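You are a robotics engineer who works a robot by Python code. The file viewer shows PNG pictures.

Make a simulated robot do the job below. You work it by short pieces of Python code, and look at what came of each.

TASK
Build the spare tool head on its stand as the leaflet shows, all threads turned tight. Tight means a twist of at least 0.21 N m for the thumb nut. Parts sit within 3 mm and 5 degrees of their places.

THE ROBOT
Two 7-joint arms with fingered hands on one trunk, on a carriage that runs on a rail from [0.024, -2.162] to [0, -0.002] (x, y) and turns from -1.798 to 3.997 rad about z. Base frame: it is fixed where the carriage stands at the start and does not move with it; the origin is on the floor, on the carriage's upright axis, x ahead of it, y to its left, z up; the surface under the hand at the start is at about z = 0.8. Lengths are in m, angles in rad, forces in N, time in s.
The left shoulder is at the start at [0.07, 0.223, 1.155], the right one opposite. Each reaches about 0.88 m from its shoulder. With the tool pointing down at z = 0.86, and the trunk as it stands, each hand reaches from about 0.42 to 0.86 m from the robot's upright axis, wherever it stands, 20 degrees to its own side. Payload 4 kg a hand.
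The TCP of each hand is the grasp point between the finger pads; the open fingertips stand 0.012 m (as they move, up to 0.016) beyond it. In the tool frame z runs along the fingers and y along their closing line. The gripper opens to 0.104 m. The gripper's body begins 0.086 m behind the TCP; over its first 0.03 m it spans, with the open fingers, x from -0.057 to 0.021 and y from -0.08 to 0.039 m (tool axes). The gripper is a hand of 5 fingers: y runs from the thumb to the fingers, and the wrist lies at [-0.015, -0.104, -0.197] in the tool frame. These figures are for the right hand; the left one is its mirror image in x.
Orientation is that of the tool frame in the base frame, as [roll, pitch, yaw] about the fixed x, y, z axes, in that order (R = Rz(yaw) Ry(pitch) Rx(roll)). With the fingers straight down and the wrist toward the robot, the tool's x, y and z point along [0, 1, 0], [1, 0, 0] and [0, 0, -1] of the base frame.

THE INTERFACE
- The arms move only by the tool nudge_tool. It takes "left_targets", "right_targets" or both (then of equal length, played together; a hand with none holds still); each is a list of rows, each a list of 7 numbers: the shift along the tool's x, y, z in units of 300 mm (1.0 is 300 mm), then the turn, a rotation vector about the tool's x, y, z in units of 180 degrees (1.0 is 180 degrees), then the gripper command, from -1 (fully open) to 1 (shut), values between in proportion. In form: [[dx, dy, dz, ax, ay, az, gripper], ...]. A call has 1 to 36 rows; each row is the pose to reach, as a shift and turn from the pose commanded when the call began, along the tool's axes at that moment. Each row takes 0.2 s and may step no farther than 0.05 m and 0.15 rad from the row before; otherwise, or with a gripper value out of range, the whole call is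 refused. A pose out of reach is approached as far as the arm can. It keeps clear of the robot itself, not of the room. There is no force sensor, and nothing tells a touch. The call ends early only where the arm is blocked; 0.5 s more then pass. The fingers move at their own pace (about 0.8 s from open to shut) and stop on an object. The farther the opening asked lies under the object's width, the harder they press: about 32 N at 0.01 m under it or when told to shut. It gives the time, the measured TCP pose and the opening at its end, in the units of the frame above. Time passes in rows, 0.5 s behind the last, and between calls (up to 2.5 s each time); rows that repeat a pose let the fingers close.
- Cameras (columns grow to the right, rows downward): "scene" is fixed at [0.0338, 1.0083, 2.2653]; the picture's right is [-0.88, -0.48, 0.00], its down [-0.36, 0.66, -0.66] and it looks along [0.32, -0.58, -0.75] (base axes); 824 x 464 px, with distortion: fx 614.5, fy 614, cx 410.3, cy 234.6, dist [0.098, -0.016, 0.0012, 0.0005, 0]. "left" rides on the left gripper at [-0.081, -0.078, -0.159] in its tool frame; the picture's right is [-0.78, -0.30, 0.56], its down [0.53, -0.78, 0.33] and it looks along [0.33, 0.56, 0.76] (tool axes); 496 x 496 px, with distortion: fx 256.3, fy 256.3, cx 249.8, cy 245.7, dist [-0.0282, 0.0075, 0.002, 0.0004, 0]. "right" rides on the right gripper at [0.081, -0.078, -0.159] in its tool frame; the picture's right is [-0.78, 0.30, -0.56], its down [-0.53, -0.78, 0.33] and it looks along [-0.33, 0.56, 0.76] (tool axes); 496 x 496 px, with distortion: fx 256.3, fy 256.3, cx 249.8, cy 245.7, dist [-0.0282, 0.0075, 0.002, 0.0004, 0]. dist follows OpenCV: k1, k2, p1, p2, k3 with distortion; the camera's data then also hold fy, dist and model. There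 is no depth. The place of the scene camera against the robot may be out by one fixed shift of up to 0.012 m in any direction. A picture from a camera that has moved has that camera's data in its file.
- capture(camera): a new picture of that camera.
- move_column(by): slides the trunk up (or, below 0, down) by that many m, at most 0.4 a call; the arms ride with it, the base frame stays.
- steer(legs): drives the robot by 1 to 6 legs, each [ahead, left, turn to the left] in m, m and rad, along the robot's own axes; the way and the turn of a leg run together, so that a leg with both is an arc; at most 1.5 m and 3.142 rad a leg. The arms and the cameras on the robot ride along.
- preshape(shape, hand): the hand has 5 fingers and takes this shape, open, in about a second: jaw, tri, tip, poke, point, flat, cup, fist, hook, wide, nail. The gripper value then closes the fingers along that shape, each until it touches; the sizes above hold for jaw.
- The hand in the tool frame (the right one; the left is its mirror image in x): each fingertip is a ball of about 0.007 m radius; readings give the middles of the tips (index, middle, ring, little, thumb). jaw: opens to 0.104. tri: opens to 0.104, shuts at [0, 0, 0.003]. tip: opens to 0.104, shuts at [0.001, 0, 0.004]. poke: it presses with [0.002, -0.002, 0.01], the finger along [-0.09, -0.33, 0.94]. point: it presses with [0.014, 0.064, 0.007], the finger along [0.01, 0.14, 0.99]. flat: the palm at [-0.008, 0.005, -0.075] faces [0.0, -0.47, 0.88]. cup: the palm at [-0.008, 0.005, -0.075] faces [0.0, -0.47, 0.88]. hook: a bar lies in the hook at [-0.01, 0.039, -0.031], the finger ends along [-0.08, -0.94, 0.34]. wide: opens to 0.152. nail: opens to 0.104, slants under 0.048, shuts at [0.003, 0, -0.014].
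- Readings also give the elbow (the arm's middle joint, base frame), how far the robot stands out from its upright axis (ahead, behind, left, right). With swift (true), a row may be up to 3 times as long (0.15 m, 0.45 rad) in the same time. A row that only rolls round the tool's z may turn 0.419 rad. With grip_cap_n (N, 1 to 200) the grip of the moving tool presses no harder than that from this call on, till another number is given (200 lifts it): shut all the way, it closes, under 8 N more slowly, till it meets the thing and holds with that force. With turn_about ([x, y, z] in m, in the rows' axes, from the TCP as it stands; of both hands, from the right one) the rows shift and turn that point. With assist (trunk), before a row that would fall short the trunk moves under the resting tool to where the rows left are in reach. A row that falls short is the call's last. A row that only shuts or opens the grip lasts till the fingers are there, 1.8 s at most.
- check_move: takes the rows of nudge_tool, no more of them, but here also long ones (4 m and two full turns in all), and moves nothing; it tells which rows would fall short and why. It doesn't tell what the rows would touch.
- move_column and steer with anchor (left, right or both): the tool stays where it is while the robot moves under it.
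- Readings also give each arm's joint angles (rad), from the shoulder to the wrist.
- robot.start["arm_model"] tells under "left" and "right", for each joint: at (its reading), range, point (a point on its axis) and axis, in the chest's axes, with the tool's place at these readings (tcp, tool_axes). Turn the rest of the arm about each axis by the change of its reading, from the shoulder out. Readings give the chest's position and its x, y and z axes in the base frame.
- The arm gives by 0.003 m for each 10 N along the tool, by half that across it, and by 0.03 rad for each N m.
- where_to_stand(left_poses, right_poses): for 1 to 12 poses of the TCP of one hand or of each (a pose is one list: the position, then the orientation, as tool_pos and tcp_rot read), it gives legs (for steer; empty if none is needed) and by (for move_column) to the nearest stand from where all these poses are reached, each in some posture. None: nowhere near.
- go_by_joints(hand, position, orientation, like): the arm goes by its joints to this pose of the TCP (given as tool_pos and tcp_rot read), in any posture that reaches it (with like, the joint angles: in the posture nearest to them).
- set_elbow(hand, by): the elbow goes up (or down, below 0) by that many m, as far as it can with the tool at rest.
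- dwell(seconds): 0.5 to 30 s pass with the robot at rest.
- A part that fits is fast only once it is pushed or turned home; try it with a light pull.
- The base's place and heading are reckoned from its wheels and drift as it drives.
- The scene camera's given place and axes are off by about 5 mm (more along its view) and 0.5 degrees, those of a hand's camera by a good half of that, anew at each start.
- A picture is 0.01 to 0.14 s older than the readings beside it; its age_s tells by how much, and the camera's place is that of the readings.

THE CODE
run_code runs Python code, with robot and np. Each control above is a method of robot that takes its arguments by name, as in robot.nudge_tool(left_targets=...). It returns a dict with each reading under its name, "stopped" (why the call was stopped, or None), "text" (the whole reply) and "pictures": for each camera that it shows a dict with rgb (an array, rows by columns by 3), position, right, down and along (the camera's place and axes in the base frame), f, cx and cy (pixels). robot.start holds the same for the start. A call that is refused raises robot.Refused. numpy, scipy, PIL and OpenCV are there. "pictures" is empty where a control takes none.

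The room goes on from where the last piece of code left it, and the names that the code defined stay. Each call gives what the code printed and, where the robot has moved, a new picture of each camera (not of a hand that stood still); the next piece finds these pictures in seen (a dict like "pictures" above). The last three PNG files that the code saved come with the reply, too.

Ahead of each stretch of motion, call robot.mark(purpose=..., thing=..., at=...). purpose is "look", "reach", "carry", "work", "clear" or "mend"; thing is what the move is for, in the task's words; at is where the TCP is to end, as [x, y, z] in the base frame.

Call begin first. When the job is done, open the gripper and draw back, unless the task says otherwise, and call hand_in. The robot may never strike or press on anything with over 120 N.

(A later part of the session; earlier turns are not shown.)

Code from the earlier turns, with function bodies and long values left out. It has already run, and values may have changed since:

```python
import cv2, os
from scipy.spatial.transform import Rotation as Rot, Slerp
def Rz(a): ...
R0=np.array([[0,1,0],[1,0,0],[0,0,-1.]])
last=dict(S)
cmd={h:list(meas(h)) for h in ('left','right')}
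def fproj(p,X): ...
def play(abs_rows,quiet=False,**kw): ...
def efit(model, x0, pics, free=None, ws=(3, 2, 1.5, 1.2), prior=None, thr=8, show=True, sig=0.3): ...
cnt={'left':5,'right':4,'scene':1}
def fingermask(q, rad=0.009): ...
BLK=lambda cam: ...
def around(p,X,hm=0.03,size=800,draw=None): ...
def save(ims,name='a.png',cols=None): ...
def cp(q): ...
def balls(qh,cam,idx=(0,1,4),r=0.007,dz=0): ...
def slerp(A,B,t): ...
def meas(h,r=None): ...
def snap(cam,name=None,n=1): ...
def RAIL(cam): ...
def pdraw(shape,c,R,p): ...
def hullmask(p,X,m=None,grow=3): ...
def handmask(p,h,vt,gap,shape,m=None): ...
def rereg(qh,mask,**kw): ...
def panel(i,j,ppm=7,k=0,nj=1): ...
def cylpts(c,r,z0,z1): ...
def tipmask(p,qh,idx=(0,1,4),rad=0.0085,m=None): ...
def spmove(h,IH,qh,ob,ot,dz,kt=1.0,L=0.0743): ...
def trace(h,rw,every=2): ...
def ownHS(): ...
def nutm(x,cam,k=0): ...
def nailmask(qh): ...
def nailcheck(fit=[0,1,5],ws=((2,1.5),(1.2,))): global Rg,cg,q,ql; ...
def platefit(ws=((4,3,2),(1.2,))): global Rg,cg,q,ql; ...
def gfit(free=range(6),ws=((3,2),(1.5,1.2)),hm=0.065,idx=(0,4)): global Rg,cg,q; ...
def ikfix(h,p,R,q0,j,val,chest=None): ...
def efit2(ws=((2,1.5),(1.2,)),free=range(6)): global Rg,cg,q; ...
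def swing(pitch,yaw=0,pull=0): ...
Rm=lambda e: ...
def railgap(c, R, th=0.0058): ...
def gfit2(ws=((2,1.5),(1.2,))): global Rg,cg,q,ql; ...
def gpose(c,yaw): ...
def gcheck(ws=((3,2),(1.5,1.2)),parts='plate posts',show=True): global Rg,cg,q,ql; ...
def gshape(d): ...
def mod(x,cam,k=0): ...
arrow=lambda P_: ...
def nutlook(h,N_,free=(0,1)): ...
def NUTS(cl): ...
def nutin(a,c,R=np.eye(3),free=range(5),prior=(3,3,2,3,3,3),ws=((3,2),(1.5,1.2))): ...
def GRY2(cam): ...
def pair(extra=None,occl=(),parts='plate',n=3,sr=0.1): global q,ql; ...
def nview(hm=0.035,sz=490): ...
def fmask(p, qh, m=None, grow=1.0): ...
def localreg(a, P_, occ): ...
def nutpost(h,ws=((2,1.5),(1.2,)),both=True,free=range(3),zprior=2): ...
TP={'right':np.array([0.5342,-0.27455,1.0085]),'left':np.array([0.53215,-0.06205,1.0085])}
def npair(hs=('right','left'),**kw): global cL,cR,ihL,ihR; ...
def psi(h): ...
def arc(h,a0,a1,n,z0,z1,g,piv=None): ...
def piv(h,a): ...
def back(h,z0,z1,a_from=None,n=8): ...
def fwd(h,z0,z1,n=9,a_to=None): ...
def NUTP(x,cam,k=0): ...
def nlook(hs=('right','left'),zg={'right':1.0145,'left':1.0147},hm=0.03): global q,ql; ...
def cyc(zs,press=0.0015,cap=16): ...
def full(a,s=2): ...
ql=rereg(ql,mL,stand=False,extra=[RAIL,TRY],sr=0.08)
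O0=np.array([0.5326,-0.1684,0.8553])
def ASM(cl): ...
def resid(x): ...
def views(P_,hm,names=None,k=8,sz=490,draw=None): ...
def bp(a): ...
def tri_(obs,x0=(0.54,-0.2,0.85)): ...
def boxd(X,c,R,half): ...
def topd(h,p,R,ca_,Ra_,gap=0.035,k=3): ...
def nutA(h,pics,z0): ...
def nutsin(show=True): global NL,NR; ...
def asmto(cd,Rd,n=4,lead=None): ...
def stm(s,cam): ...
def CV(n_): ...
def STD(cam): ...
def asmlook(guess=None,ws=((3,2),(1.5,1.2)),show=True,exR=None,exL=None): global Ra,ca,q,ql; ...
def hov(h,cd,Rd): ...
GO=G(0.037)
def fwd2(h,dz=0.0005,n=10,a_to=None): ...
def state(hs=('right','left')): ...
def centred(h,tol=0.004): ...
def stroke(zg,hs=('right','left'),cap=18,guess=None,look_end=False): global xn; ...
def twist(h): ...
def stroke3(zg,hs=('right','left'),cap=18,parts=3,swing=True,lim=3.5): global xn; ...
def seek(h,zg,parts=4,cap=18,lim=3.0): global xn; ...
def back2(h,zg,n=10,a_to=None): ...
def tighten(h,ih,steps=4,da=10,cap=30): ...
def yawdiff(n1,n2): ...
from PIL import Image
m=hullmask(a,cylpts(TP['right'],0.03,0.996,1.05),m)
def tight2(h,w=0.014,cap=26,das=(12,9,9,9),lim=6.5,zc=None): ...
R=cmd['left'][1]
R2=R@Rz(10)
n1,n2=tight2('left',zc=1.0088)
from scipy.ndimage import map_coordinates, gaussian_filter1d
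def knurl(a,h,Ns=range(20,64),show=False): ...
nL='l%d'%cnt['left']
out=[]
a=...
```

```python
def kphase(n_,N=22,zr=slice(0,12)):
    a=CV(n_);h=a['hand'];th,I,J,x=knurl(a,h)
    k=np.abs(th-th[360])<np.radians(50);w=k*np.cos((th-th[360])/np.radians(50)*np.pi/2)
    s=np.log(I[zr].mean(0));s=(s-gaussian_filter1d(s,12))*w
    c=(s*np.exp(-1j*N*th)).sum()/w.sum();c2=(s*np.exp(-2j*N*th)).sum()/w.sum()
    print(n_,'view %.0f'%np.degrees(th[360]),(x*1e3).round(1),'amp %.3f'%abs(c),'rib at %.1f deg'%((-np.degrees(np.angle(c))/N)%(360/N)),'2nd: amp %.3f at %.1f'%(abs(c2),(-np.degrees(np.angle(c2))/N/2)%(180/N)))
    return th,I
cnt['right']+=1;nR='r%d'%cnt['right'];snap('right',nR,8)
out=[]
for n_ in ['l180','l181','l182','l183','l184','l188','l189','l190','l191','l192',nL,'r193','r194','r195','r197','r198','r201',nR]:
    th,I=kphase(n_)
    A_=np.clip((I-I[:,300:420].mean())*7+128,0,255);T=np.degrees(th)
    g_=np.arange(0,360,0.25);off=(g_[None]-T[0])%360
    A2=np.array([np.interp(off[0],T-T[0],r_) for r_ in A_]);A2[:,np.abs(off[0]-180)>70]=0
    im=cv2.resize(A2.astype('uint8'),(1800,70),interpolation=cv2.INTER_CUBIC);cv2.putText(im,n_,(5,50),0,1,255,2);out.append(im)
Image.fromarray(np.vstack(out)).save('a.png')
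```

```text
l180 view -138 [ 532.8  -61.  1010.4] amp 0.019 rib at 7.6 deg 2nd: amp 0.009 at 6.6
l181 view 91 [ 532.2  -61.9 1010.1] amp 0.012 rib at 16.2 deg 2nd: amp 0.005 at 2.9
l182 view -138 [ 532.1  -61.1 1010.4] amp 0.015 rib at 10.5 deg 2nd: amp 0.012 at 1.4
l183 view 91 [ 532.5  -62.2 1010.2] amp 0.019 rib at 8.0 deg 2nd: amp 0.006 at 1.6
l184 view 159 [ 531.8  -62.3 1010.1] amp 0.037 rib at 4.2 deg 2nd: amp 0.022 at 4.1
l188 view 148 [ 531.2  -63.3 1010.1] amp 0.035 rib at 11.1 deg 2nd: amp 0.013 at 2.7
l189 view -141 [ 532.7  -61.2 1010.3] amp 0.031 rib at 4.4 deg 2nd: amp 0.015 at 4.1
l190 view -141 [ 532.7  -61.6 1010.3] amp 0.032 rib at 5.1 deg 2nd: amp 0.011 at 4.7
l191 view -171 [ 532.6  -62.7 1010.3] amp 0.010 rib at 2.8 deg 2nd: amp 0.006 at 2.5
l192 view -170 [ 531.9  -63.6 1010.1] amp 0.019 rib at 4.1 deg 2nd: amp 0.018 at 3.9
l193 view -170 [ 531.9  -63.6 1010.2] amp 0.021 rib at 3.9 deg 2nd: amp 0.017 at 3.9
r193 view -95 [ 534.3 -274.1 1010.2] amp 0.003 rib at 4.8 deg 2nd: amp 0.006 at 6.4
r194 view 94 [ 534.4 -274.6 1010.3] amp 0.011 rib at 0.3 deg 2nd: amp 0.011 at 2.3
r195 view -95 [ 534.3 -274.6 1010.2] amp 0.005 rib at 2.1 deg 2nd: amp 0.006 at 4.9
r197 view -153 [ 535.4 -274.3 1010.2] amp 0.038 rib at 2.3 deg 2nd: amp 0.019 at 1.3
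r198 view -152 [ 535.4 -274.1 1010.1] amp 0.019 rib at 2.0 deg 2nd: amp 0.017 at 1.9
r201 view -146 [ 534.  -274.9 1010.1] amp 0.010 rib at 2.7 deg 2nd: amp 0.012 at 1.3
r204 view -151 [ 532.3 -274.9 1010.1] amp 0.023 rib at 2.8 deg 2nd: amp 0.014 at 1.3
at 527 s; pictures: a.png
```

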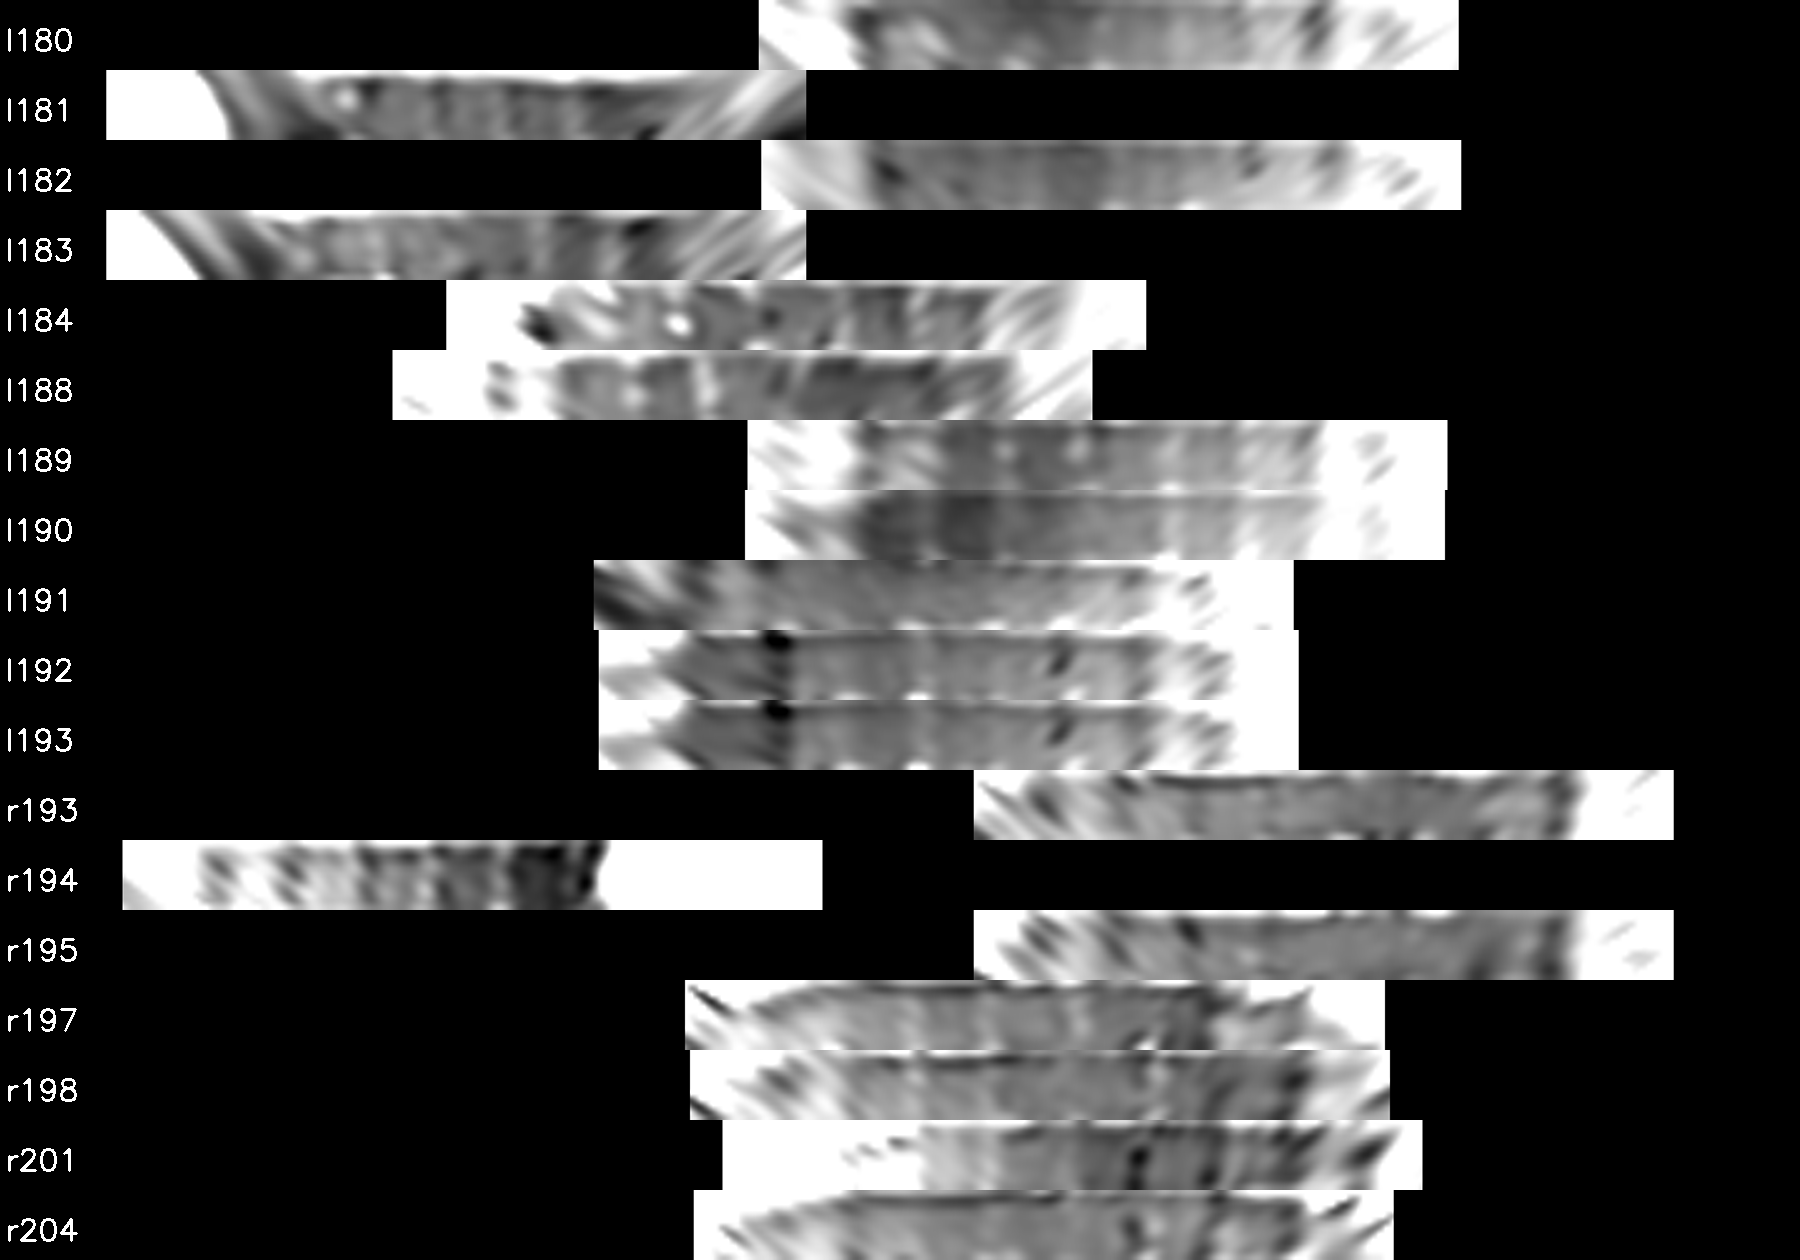

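```python
for N in (23,24,25):
    print('N',N)
    for n_ in ['l183','l184','l188','l189','l190','l192',nL,'r194','r195','r197','r198','r201',nR]: kphase(n_,N)
```

```text
N 23
l183 view 91 [ 532.5  -62.2 1010.2] amp 0.018 rib at 11.8 deg 2nd: amp 0.009 at 5.4
l184 view 159 [ 531.8  -62.3 1010.1] amp 0.032 rib at 10.9 deg 2nd: amp 0.022 at 3.0
l188 view 148 [ 531.2  -63.3 1010.1] amp 0.026 rib at 1.1 deg 2nd: amp 0.011 at 1.0
l189 view -141 [ 532.7  -61.2 1010.3] amp 0.023 rib at 13.4 deg 2nd: amp 0.014 at 5.7
l190 view -141 [ 532.7  -61.6 1010.3] amp 0.029 rib at 14.3 deg 2nd: amp 0.011 at 6.3
l192 view -170 [ 531.9  -63.6 1010.1] amp 0.008 rib at 12.8 deg 2nd: amp 0.019 at 4.1
l193 view -170 [ 531.9  -63.6 1010.2] amp 0.010 rib at 12.2 deg 2nd: amp 0.018 at 4.1
r194 view 94 [ 534.4 -274.6 1010.3] amp 0.023 rib at 3.0 deg 2nd: amp 0.027 at 6.2
r195 view -95 [ 534.3 -274.6 1010.2] amp 0.009 rib at 10.0 deg 2nd: amp 0.005 at 7.6
r197 view -153 [ 535.4 -274.3 1010.2] amp 0.035 rib at 11.4 deg 2nd: amp 0.021 at 2.6
r198 view -152 [ 535.4 -274.1 1010.1] amp 0.013 rib at 10.4 deg 2nd: amp 0.011 at 3.1
r201 view -146 [ 534.  -274.9 1010.1] amp 0.006 rib at 13.2 deg 2nd: amp 0.011 at 2.9
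r204 view -151 [ 532.3 -274.9 1010.1] amp 0.016 rib at 12.4 deg 2nd: amp 0.016 at 3.0
N 24
l183 view 91 [ 532.5  -62.2 1010.2] amp 0.013 rib at 0.3 deg 2nd: amp 0.007 at 1.3
l184 view 159 [ 531.8  -62.3 1010.1] amp 0.021 rib at 1.9 deg 2nd: amp 0.011 at 2.0
l188 view 148 [ 531.2  -63.3 1010.1] amp 0.016 rib at 6.5 deg 2nd: amp 0.006 at 6.1
l189 view -141 [ 532.7  -61.2 1010.3] amp 0.014 rib at 6.2 deg 2nd: amp 0.007 at 6.4
l190 view -141 [ 532.7  -61.6 1010.3] amp 0.021 rib at 7.8 deg 2nd: amp 0.004 at 0.7
l192 view -170 [ 531.9  -63.6 1010.1] amp 0.005 rib at 9.1 deg 2nd: amp 0.011 at 4.6
l193 view -170 [ 531.9  -63.6 1010.2] amp 0.002 rib at 7.5 deg 2nd: amp 0.010 at 4.4
r194 view 94 [ 534.4 -274.6 1010.3] amp 0.031 rib at 6.7 deg 2nd: amp 0.032 at 2.4
r195 view -95 [ 534.3 -274.6 1010.2] amp 0.017 rib at 4.9 deg 2nd: amp 0.003 at 1.7
r197 view -153 [ 535.4 -274.3 1010.2] amp 0.026 rib at 4.8 deg 2nd: amp 0.011 at 4.1
r198 view -152 [ 535.4 -274.1 1010.1] amp 0.007 rib at 2.0 deg 2nd: amp 0.001 at 0.7
r201 view -146 [ 534.  -274.9 1010.1] amp 0.004 rib at 9.2 deg 2nd: amp 0.004 at 5.0
r204 view -151 [ 532.3 -274.9 1010.1] amp 0.010 rib at 6.9 deg 2nd: amp 0.011 at 4.7
N 25
l183 view 91 [ 532.5  -62.2 1010.2] amp 0.006 rib at 4.5 deg 2nd: amp 0.003 at 4.4
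l184 view 159 [ 531.8  -62.3 1010.1] amp 0.009 rib at 7.4 deg 2nd: amp 0.004 at 4.9
l188 view 148 [ 531.2  -63.3 1010.1] amp 0.010 rib at 10.7 deg 2nd: amp 0.009 at 3.4
l189 view -141 [ 532.7  -61.2 1010.3] amp 0.008 rib at 12.8 deg 2nd: amp 0.008 at 6.2
l190 view -141 [ 532.7  -61.6 1010.3] amp 0.011 rib at 1.7 deg 2nd: amp 0.005 at 4.4
l192 view -170 [ 531.9  -63.6 1010.1] amp 0.009 rib at 3.3 deg 2nd: amp 0.005 at 6.0
l193 view -170 [ 531.9  -63.6 1010.2] amp 0.006 rib at 3.5 deg 2nd: amp 0.004 at 5.9
r194 view 94 [ 534.4 -274.6 1010.3] amp 0.031 rib at 10.3 deg 2nd: amp 0.026 at 6.1
r195 view -95 [ 534.3 -274.6 1010.2] amp 0.021 rib at 0.7 deg 2nd: amp 0.006 at 4.0
r197 view -153 [ 535.4 -274.3 1010.2] amp 0.015 rib at 13.4 deg 2nd: amp 0.007 at 7.1
r198 view -152 [ 535.4 -274.1 1010.1] amp 0.008 rib at 7.7 deg 2nd: amp 0.010 at 1.7
r201 view -146 [ 534.  -274.9 1010.1] amp 0.006 rib at 5.1 deg 2nd: amp 0.005 at 1.4
r204 view -151 [ 532.3 -274.9 1010.1] amp 0.010 rib at 2.4 deg 2nd: amp 0.008 at 7.0
at 527 s; pictures: none, as the robot has not moved
```

```python
pl=np.array([0.5317,-0.0627,0]);Rl=Rz(-4)@R0
p,R=cmd['left']
rl=[(np.r_[pl[:2],1.0145],R,0.33)]+[(np.r_[pl[:2],z_],slerp(R,Rl,t),g_) for t,z_,g_ in((0.25,1.0155,0.33),(0.5,1.0155,0.33),(0.75,1.0145,0.35),(1,1.0125,0.385))]+[(np.r_[pl[:2],1.0072],Rl,0.385)]
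p,R=cmd['right'];rr=[(p+[0.001,0.0005,-0.004],R,GO),(p+[0.001,0.0005,-0.009],R,GO)]
robot.mark(purpose='reach',thing='left thumb nut, for a last stroke (right hand steadies the top plate)',at=[0.5317,-0.0627,1.0072])
play({'left':rl,'right':rr},quiet=True);state()
xn=nlook(('right','left'),zg={'right':1.010,'left':1.010})
```

```text
right psi 73 err [-1.3 -1.   4.7] yaw err 0.23 gap 0.037 tips [[9.3, 24.4], [-8.8, 25.1], [0.3, -25.8]]
   left psi -4 err [-0.4 -2.5  2. ] yaw err 0.16 gap 0.0328 tips [[-9.4, 22.7], [7.7, 21.9], [0.2, -23.5]]
r205 reg: leaf 68 edges 223 med px 0.12 d mm [2.1 0.6 0.8] sd [0.1  0.13 0.12]
  vis tcp [ 531.4 -276.7 1010.4] vis-cmd [-0.1 -0.2  5.9] [ 0.44 -0.26  0.07]
right nut [ 534.6 -274.8 1010.8] in tool [-2.5  2.8 -0.4] tips [[9.3, 24.4, 4.1], [-8.8, 25.1, 4.5], [0.3, -25.8, 2.9]] 0.037
l194 reg: leaf 35 edges 208 med px 0.21 d mm [0.2 2.  1.7] sd [0.07 0.15 0.16]
  vis tcp [ 531.8  -61.1 1011.1] vis-cmd [0.1 1.6 3.9] [-0.36 -0.27  0.14]
left nut [ 532.1  -61.6 1011. ] in tool [-0.5  0.4  0.1] tips [[-9.4, 22.7, 4.6], [7.7, 21.9, 4.1], [0.2, -23.5, 2.6]] 0.0328
at 528 s; pictures: scene, right, left, a.png
```

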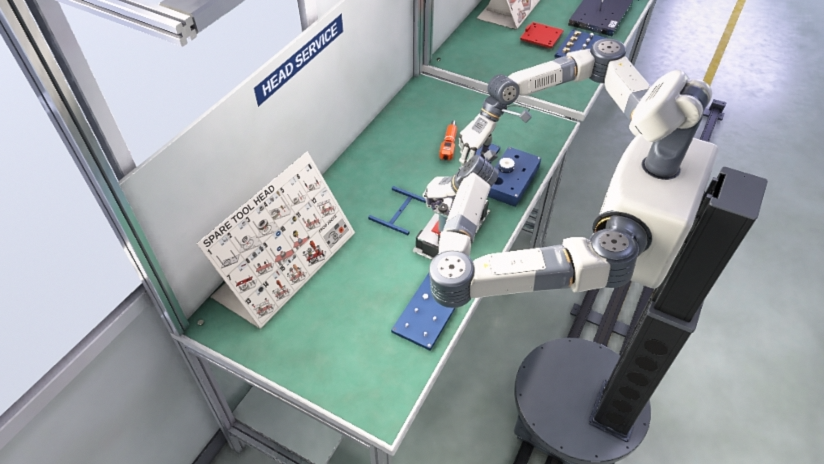

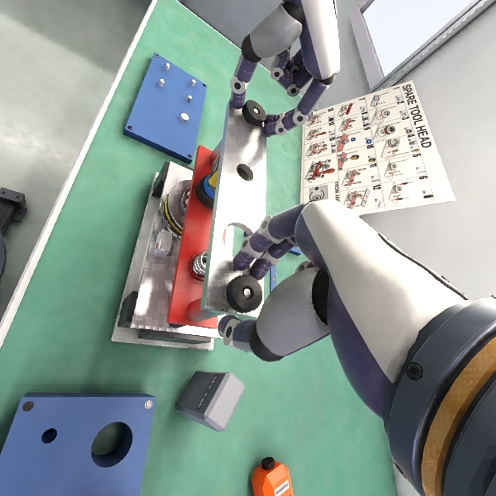

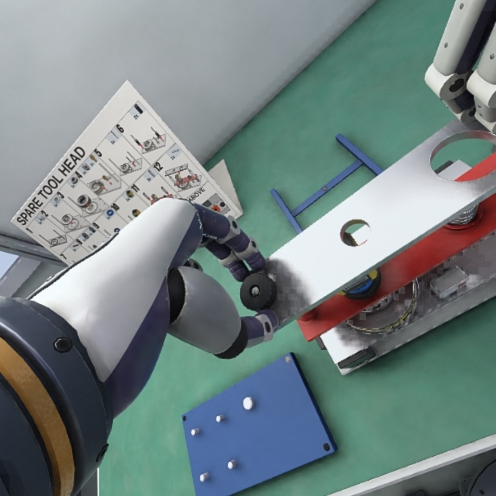

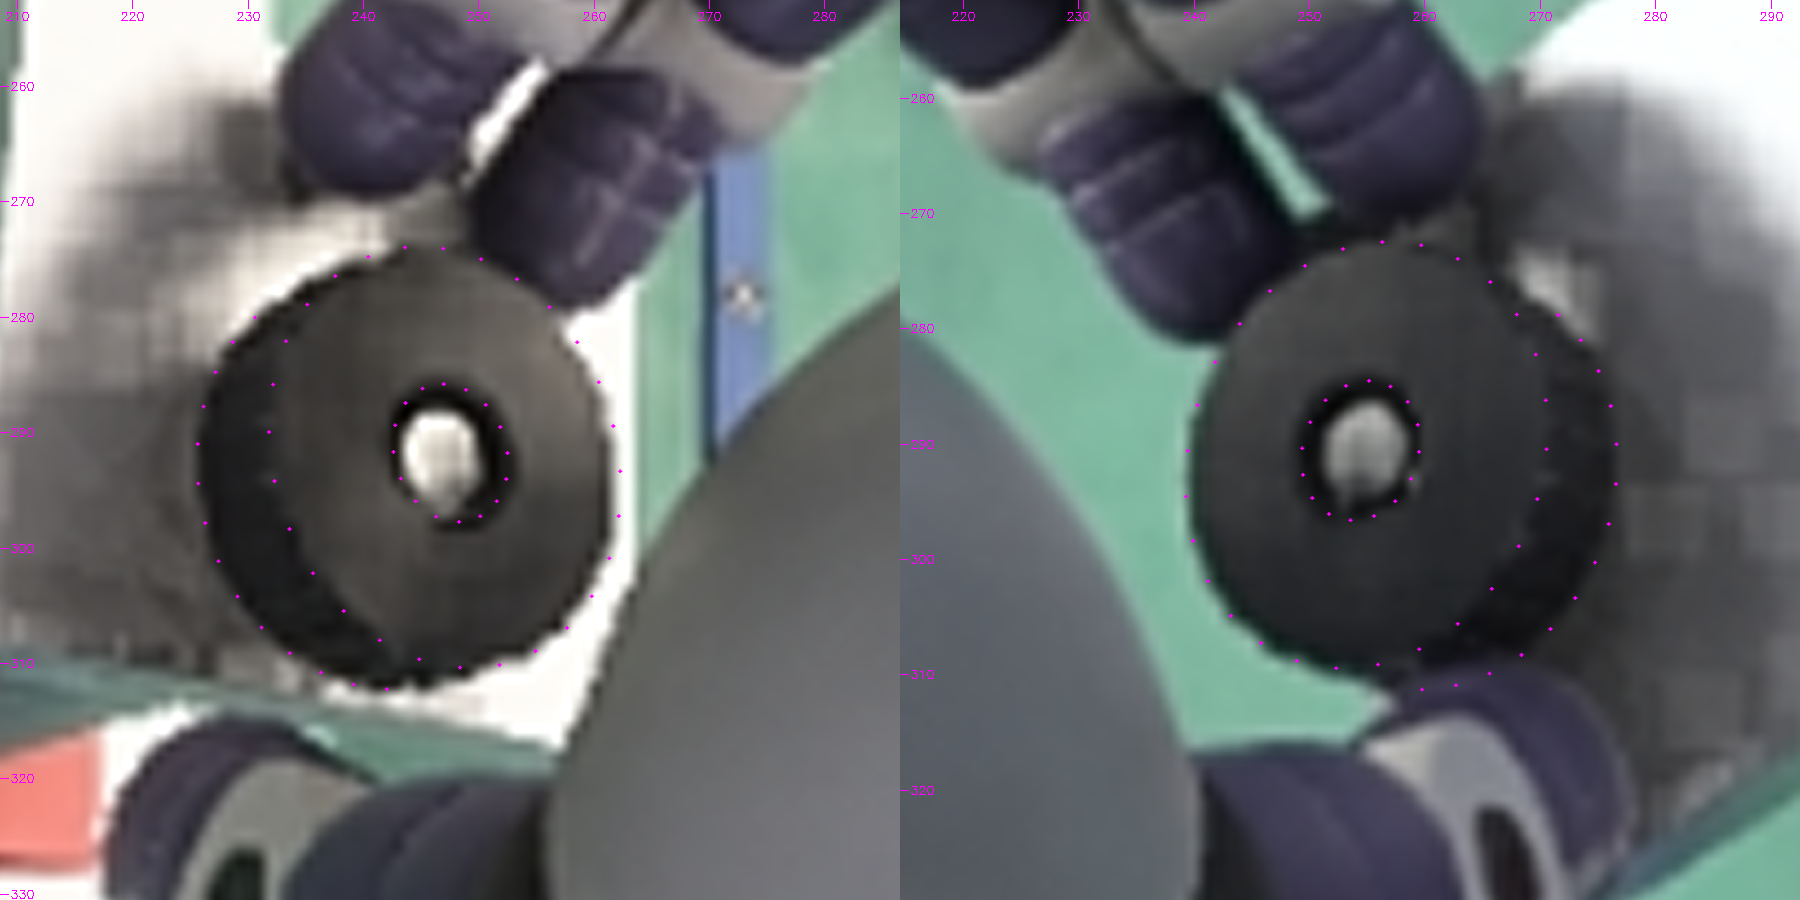

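```python
def rd(h,tag):
    t=np.array(last[h+'_fingertips'])[[0,1,4]]*1e3;pm,Rm_=meas(h)
    print(tag,'t',last['time_s'],'err',((pm-cmd[h][0])*1e3).round(1),'rot',np.degrees(Rot.from_matrix(Rm_@cmd[h][1].T).as_rotvec()).round(2),'gap',last[h+'_finger_gap'],'twist %.1f'%twist(h)[0],t.round(1).tolist(),last[h+'_joint angles'])
    return t
def tight3(h,sh,w=0.013,cap=32,a1=22,a2=18):
    p,R=cmd[h];g=1-w/0.052;p1=p+R@np.array([sh,0,0]);rd(h,'start')
    play({h:[(p,R,g),(p1,R@Rz(a1),g)]},grip_cap_n=cap,quiet=True);t=rd(h,'turn')
    more=twist(h)[0]<6.5 and abs(t[2,0])<7 and last[h+'_finger_gap']>0.017
    p,R=cmd[h]
    if more: play({h:[(p,R@Rz(a2),g)]},quiet=True);rd(h,'turn2')
    p,R=cmd[h];play({h:[(p+[0,0,0.003],R,0.33)]},quiet=True);rd(h,'open')
robot.mark(purpose='work',thing='left thumb nut: turn tight',at=[0.5317,-0.064,1.0072])
tight3('left',-0.0012)
```

```text
start t 528.3 err [-0.4 -2.5  2. ] rot [-0.26 -0.42  0.16] gap 0.0328 twist -1.1 [[-9.4, 22.7, 4.6], [7.7, 21.9, 4.1], [0.2, -23.5, 2.6]] [1.459, 0.665, -1.478, 2.054, 0.874, -1.461, 1.326]
turn t 529.3 err [-0.7  0.2  3. ] rot [ 0.01 -0.11  0.21] gap 0.0225 twist -0.2 [[-9.3, 15.2, 4.2], [9.1, 14.8, 3.4], [0.1, -18.0, 1.9]] [1.457, 0.756, -1.477, 2.028, 1.014, -1.189, 0.895]
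turn2 t 530.0 err [0.1 1.  0.9] rot [ 0.18 -0.22  0.33] gap 0.0172 twist 4.4 [[-8.5, 14.1, 2.8], [10.1, 11.2, 1.2], [-3.6, -14.5, 1.6]] [1.452, 0.794, -1.466, 1.962, 1.225, -1.033, 0.463]
open t 530.9 err [ 0.9 -1.1 -0.8] rot [-0.19 -0.03 -0.07] gap 0.0305 twist 0.2 [[-9.6, 23.3, 4.4], [9.0, 22.0, 4.5], [-0.5, -24.0, 3.1]] [1.452, 0.794, -1.463, 1.962, 1.236, -1.028, 0.456]
at 531 s; pictures: scene, left
```

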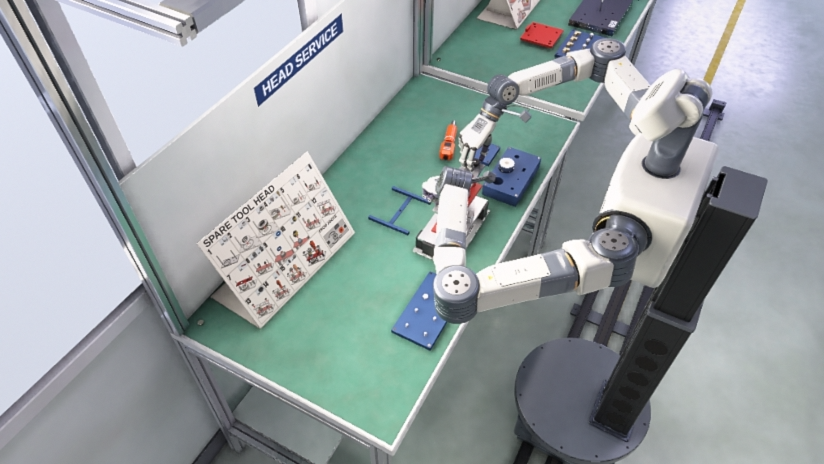

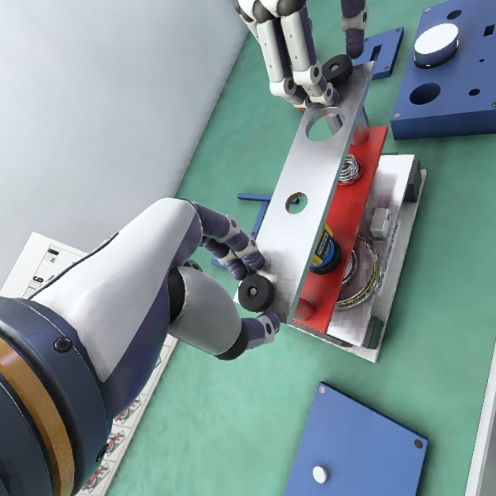

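```python
def tight4(h,sh,z=None,w=0.014,cap=32,a=(22,44),hold=4):
    p,R=cmd[h];p=p.copy();g=1-w/0.052
    if z: p[2]=z
    p1=p+R@np.array([sh,0,0])
    play({h:[(p,R,g)]*hold+[(p1,R@Rz(a_),g) for a_ in a]},grip_cap_n=cap,quiet=True);rd(h,'turn')
    p,R=cmd[h];play({h:[(p,R,0.3)]},quiet=True);rd(h,'open')
xn=nlook(('left',),zg={'left':1.0103})
print(centred('left'))
if centred('left',0.003):
    robot.mark(purpose='work',thing='left thumb nut: turn tight',at=[0.5315,-0.064,1.0095])
    tight4('left',0.0,z=1.0095)
```

```text
l195 reg: leaf 0 edges 289 med px 0.22 d mm [ 1.6  0.8 -1. ] sd [0.12 0.15 0.15]
  vis tcp [ 531.7  -61.5 1009.8] vis-cmd [ 0.1  2.4 -0.4] [-0.27 -0.01 -0.22]
left nut [ 533.4  -62.  1008.7] in tool [0.8 1.6 1.1] tips [[-9.6, 23.3, 4.4], [9.0, 22.0, 4.5], [-0.5, -24.0, 3.1]] 0.0305
True
turn t 535.0 err [-6.9 -2.3  3.6] rot [-0.21  0.11 -0.47] gap 0.0136 twist 6.6 [[-8.9, 9.4, 2.9], [8.9, 15.2, 4.1], [-6.6, -10.7, 1.7]] [1.419, 0.717, -1.396, 1.67, 1.859, -1.136, -0.682]
open t 536.8 err [-0.2 -1.4  0.4] rot [-0.09 -0.17 -0.24] gap 0.036 twist 0.5 [[-8.8, 25.2, 3.7], [9.7, 25.5, 3.8], [0.0, -25.7, 2.7]] [1.414, 0.716, -1.396, 1.66, 1.855, -1.131, -0.693]
at 537 s; pictures: scene, left, a.png
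```

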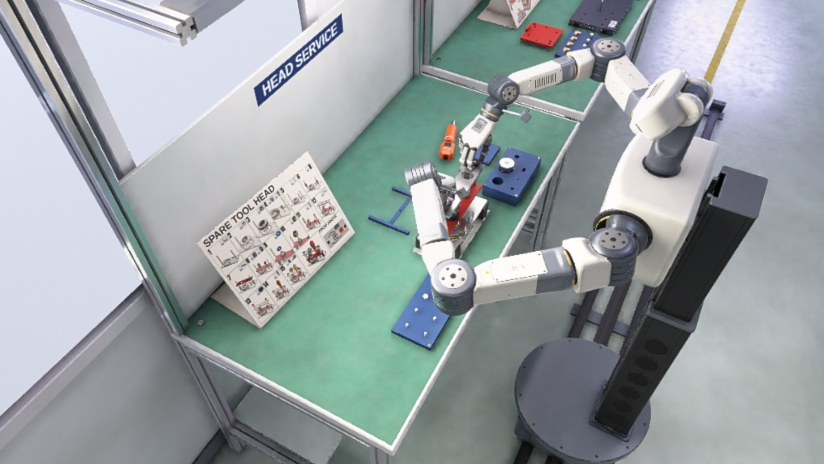

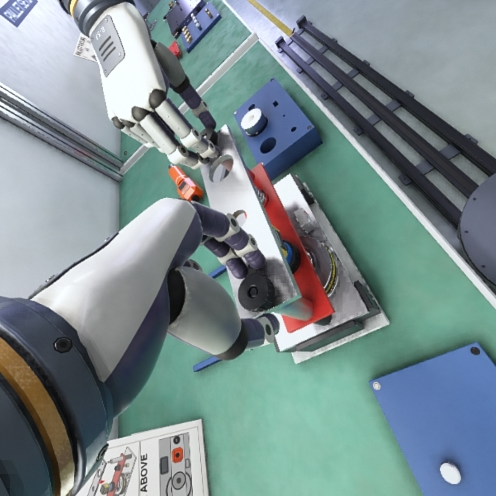

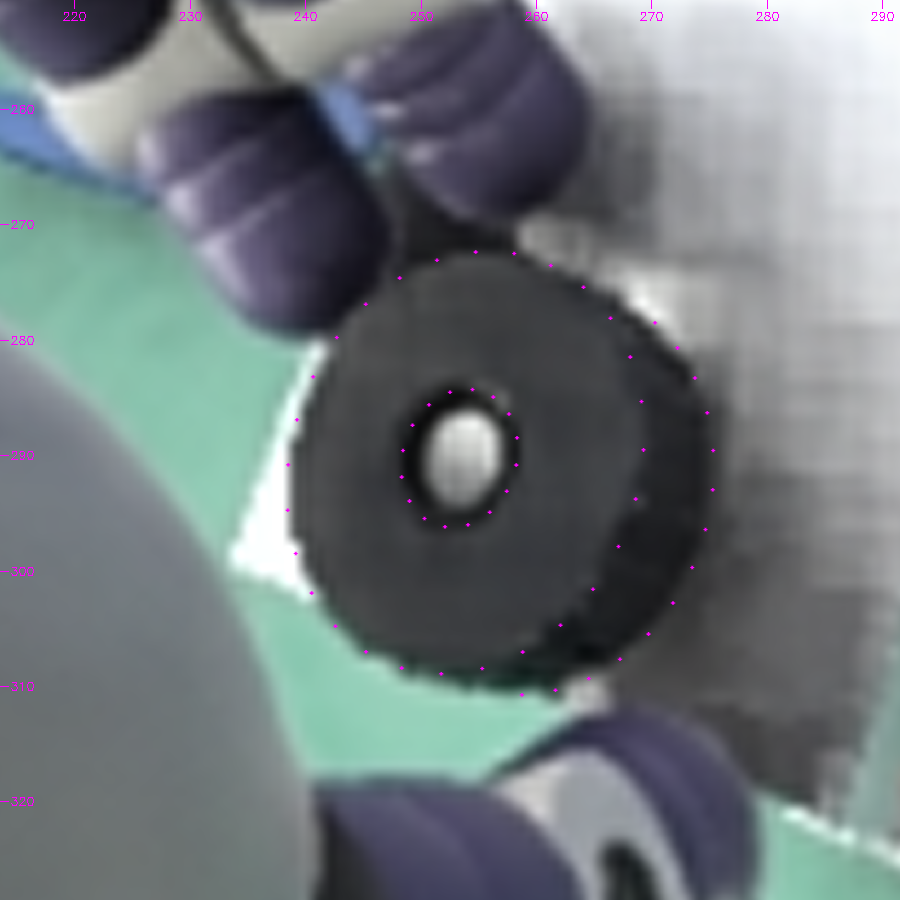

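```python
pL,RL=cmd['left'];pR,RR=cmd['right']
robot.mark(purpose='reach',thing='right thumb nut, for a last stroke (left hand steadies the top plate)',at=[0.5318,-0.2762,1.0095])
play({'left':[(np.r_[pL[:2],1.005],RL,GO)]*2,'right':[(pR,RR,GO),(np.r_[0.5318,-0.2762,1.0098],RR,0.34)]},quiet=True);state()
xn=nlook(('right','left'),zg={'right':1.0103,'left':1.0103})
```

```text
right psi 73 err [ 0.5 -1.7 -0.1] yaw err 0.34 gap 0.0337 tips [[8.4, 24.8], [-9.5, 24.2], [0.0, -24.3]]
   left psi -88 err [ 1.9 -3.1  4.2] yaw err -0.30 gap 0.0375 tips [[-9.6, 25.8], [9.7, 25.5], [-0.2, -27.6]]
r206 reg: leaf 68 edges 217 med px 0.14 d mm [-0.1  0.9  0.5] sd [0.1  0.12 0.12]
  vis tcp [ 532.5 -277.1 1010.5] vis-cmd [ 0.7 -0.9  0.7] [ 0.03 -0.07  0.1 ]
right nut [ 534.6 -274.1 1009.9] in tool [-1.2  3.5  0.6] tips [[8.4, 24.8, 4.1], [-9.5, 24.2, 3.5], [0.0, -24.3, 3.1]] 0.0337
l196 reg: leaf 0 edges 269 med px 0.25 d mm [-0.   0.2 -0.9] sd [0.14 0.14 0.18]
  vis tcp [ 532.4  -63.3 1008.3] vis-cmd [0.8 0.5 3.3] [-0.76 -0.25 -0.27]
left nut [ 533.3  -62.4 1009.1] in tool [ 1.  -0.9 -0.8] tips [[-9.6, 25.8, 5.2], [9.7, 25.5, 3.8], [-0.2, -27.6, 2.9]] 0.0375
at 539 s; pictures: scene, right, a.png
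```

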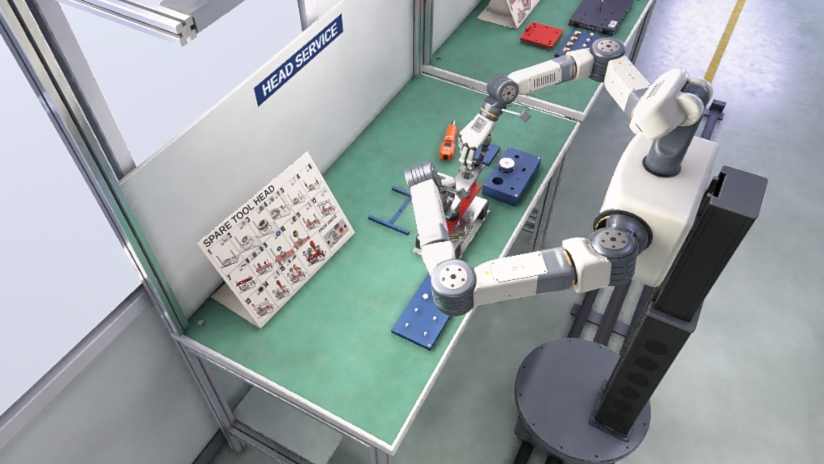

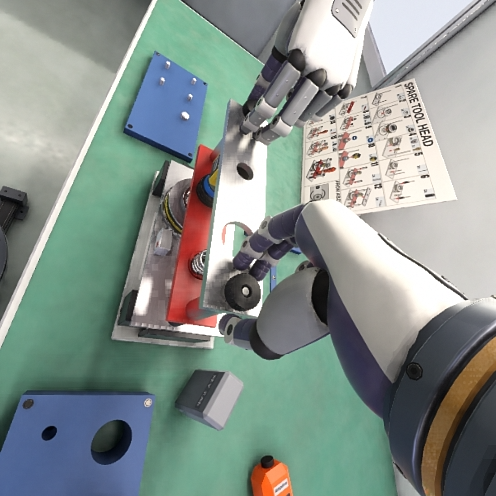

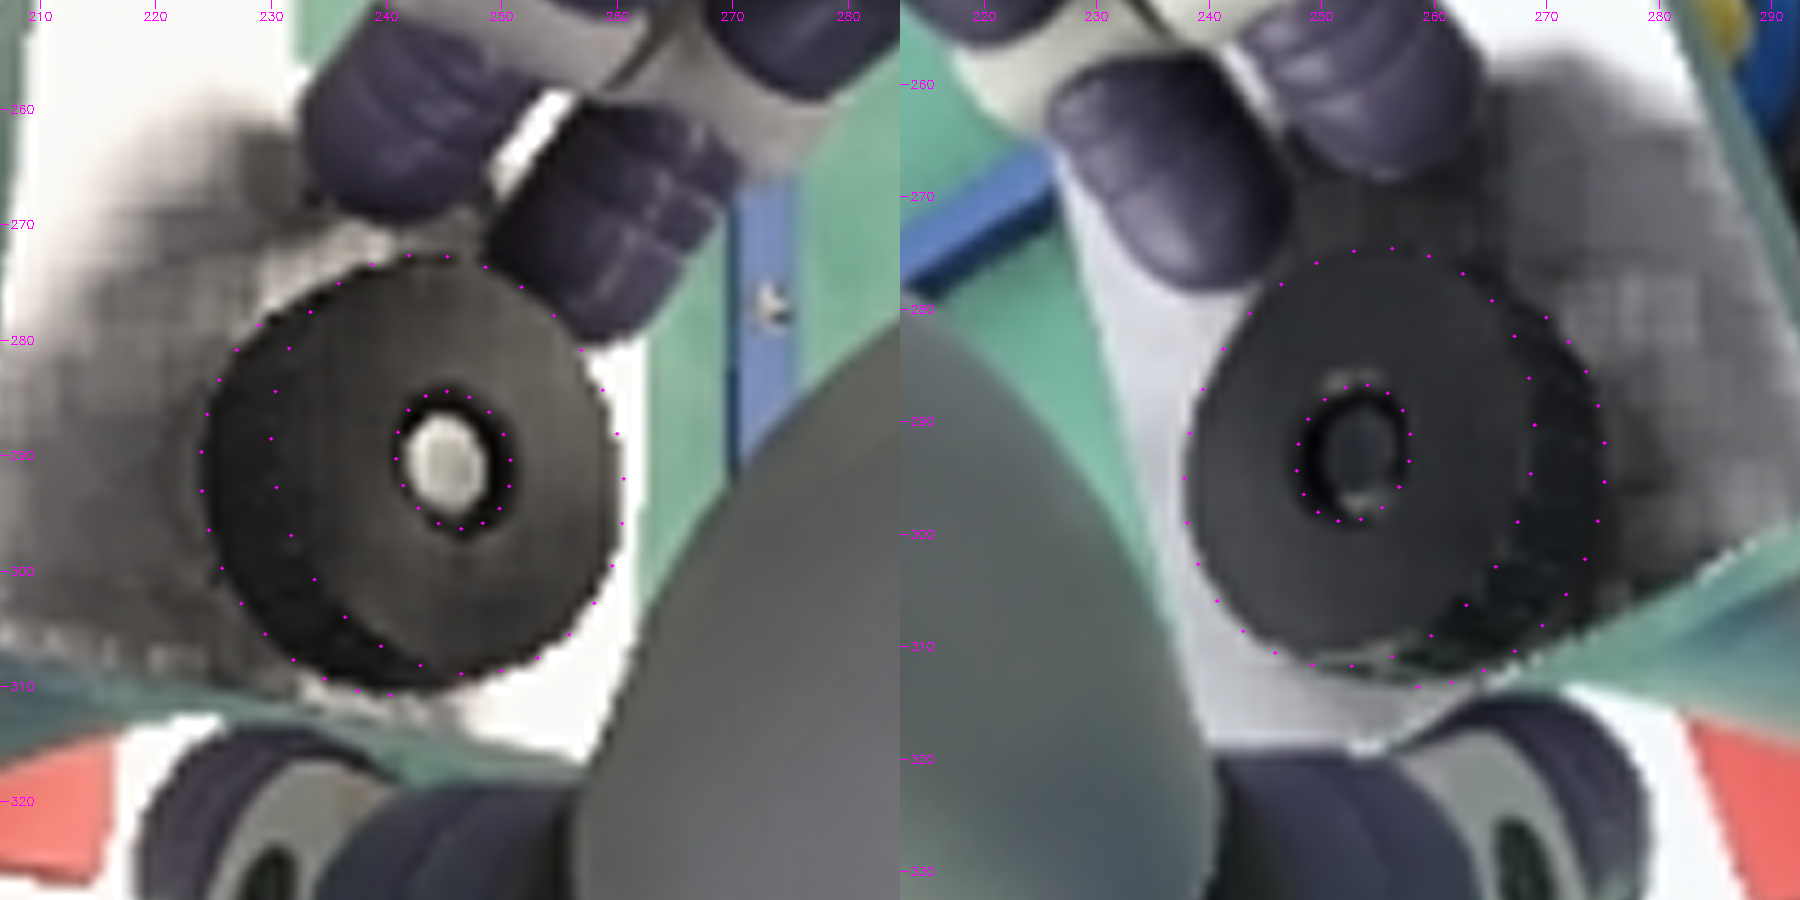

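```python
p,R=cmd['right'];p=p+R@np.array([0,0.0015,0]);g=1-0.015/0.052
robot.mark(purpose='work',thing='right thumb nut: turn tight',at=list(p))
rd('right','start')
play({'right':[(p,R,g)]*3+[(p,R@Rz(22),g)]},grip_cap_n=32,quiet=True);rd('right','turn')
cnt['right']+=1;n1='r%d'%cnt['right'];snap('right',n1,1)
p,R=cmd['right'];play({'right':[(p,R,0.3)]},quiet=True);rd('right','open')
cnt['right']+=1;n2='r%d'%cnt['right'];snap('right',n2,1)
yawdiff(n1,n2)
save([around(CV(n_),np.r_[TP['right'][:2],1.006],0.035,900) for n_ in(n1,n2)],'a.png')
```

```text
start t 538.5 err [ 0.5 -1.7 -0.1] rot [ 0.13 -0.1   0.34] gap 0.0337 twist -0.5 [[8.4, 24.8, 4.1], [-9.5, 24.2, 3.5], [0.0, -24.3, 3.1]] [1.588, 0.874, -1.641, 1.787, 1.845, -0.918, -0.466]
turn t 539.9 err [ 3.4 -5.8  1.3] rot [-0.19 -0.29 -0.46] gap 0.0158 twist 3.8 [[8.7, 15.8, 2.9], [-10.5, 7.8, 0.4], [-4.7, -12.5, 0.3]] [1.655, 0.906, -1.723, 1.934, 1.47, -0.836, 0.188]
open t 541.8 err [ 0.4 -1.9 -0.5] rot [ 0.05 -0.26 -0.06] gap 0.0357 twist 0.1 [[8.2, 25.4, 3.9], [-8.2, 25.2, 3.8], [-0.1, -26.0, 2.9]] [1.653, 0.902, -1.723, 1.939, 1.47, -0.833, 0.192]
hand sprang by [-3.7   5.62 -2.16  0.15  0.23  0.24] 128
at 542 s; pictures: scene, right, a.png
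```

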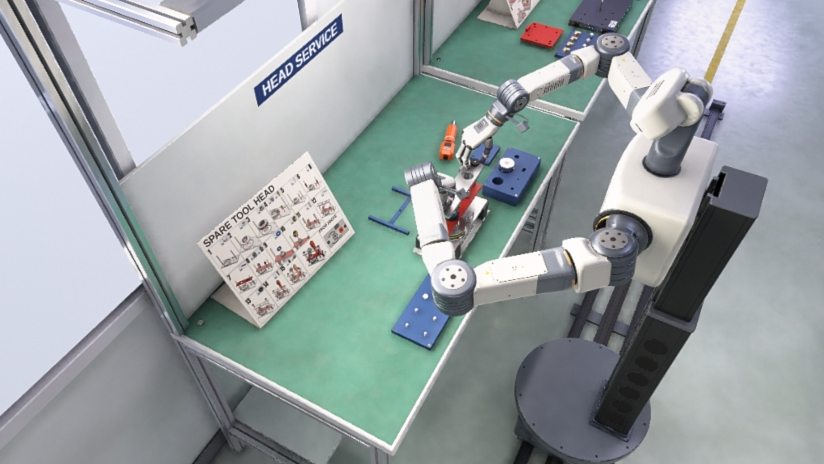

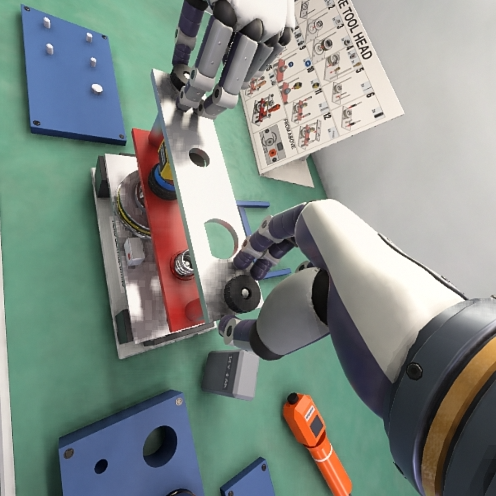

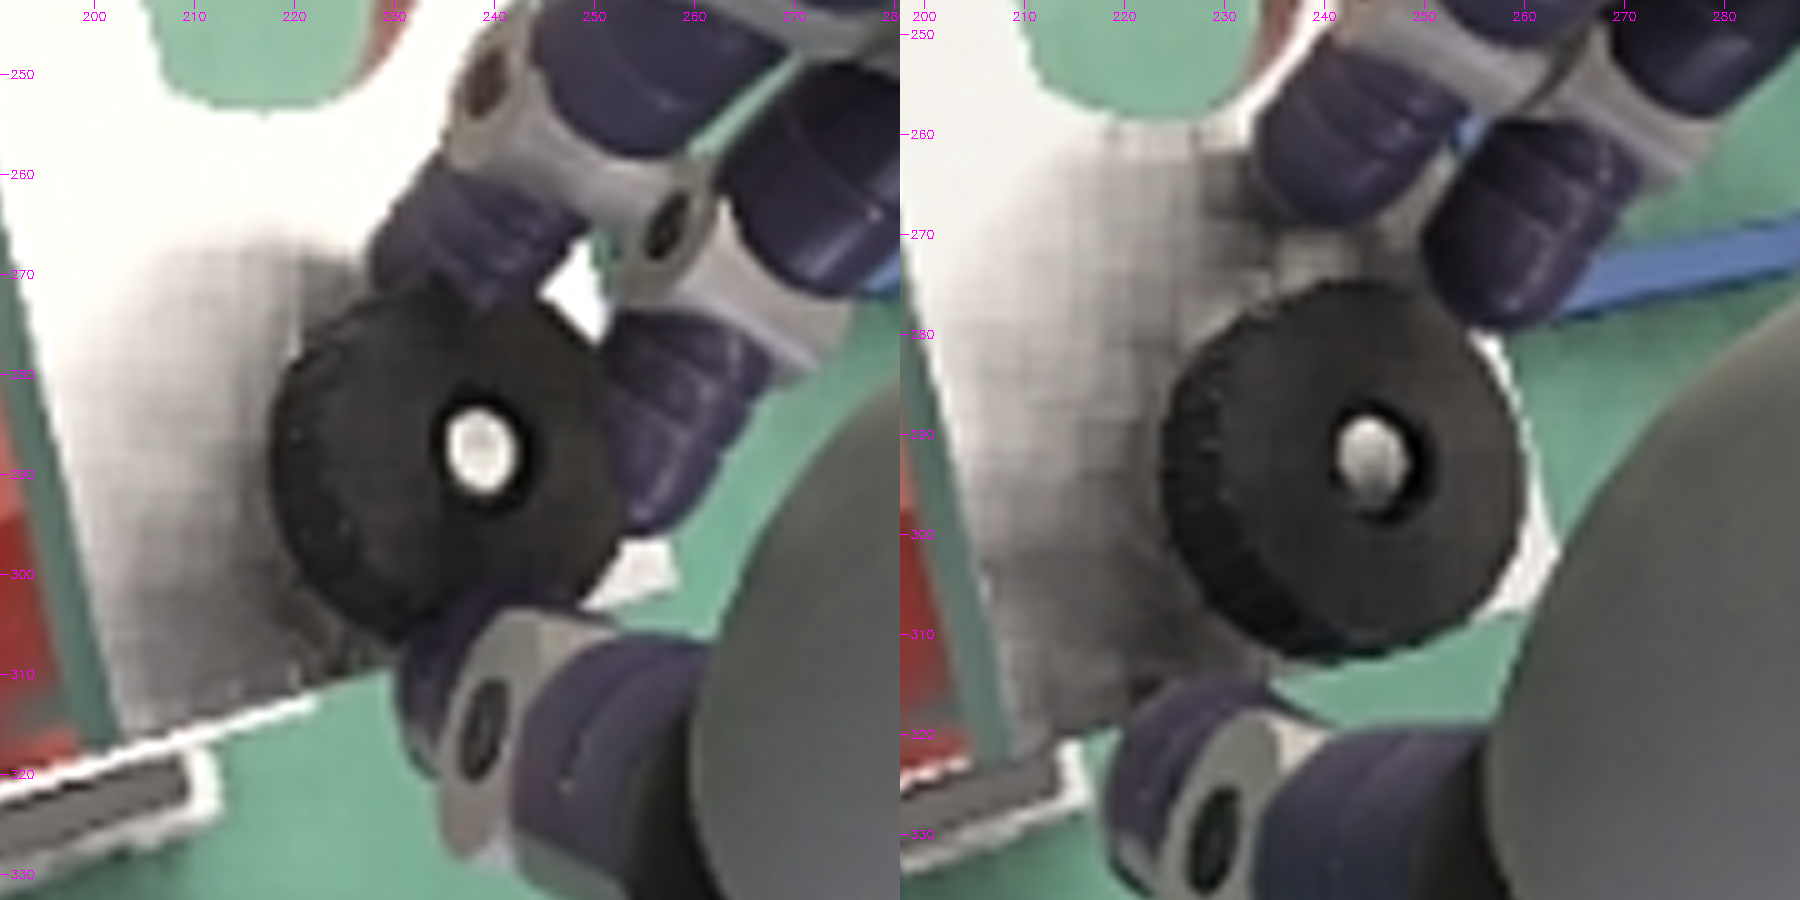

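```python
asmlook((O0,np.eye(3)),show=False)
```

```text
r209 reg: leaf 70 edges 130 med px 0.07 d mm [ 0.3  1.2 -0.1] sd [0.22 0.22 0.34]
  vis tcp [ 532.1 -275.2 1010. ] vis-cmd [-0.2 -0.4  0.2] [ 0.04 -0.24 -0.17]
l197 reg: leaf 0 edges 223 med px 0.17 d mm [-0.2 -0.9 -0.1] sd [0.33 0.22 0.31]
  vis tcp [ 532.1  -64.2 1008.8] vis-cmd [ 0.5 -0.3  3.8] [-0.73 -0.25 -0.27]
fit [ 531.49 -168.65  855.51   -0.01    0.02   -0.03] 
 sd [0.06 0.04 0.05 0.02 0.03 0.02] n [355, 376] med px 0.26
rotvec [-0.11  0.24 -0.36]
FL [-0.4  0.   0.2] FR [-1.9  0.   0.7] BL [-0.4 -0.7 -0.3] BR [-1.9 -0.7  0.2] 
at 542 s; pictures: none, as the robot has not moved
```

```python
ims=[panel(2,j,11) for j in (1,2,3)]
print([np.array(i).shape for i in ims])
save(ims,'a.png')
ims=[panel(2,4,9,nj=2)]
save(ims,'b.png')
```

```text
2 1 ['l2', 'l1', 'l45']
2 2 ['l2', 'l13', 'l12']
2 3 ['l13', 'l12', 'l11']
[(963, 783, 3), (963, 783, 3), (963, 783, 3)]
2 4 ['l19', 'l5', 'l20']
at 542 s; pictures: a.png, b.png
```

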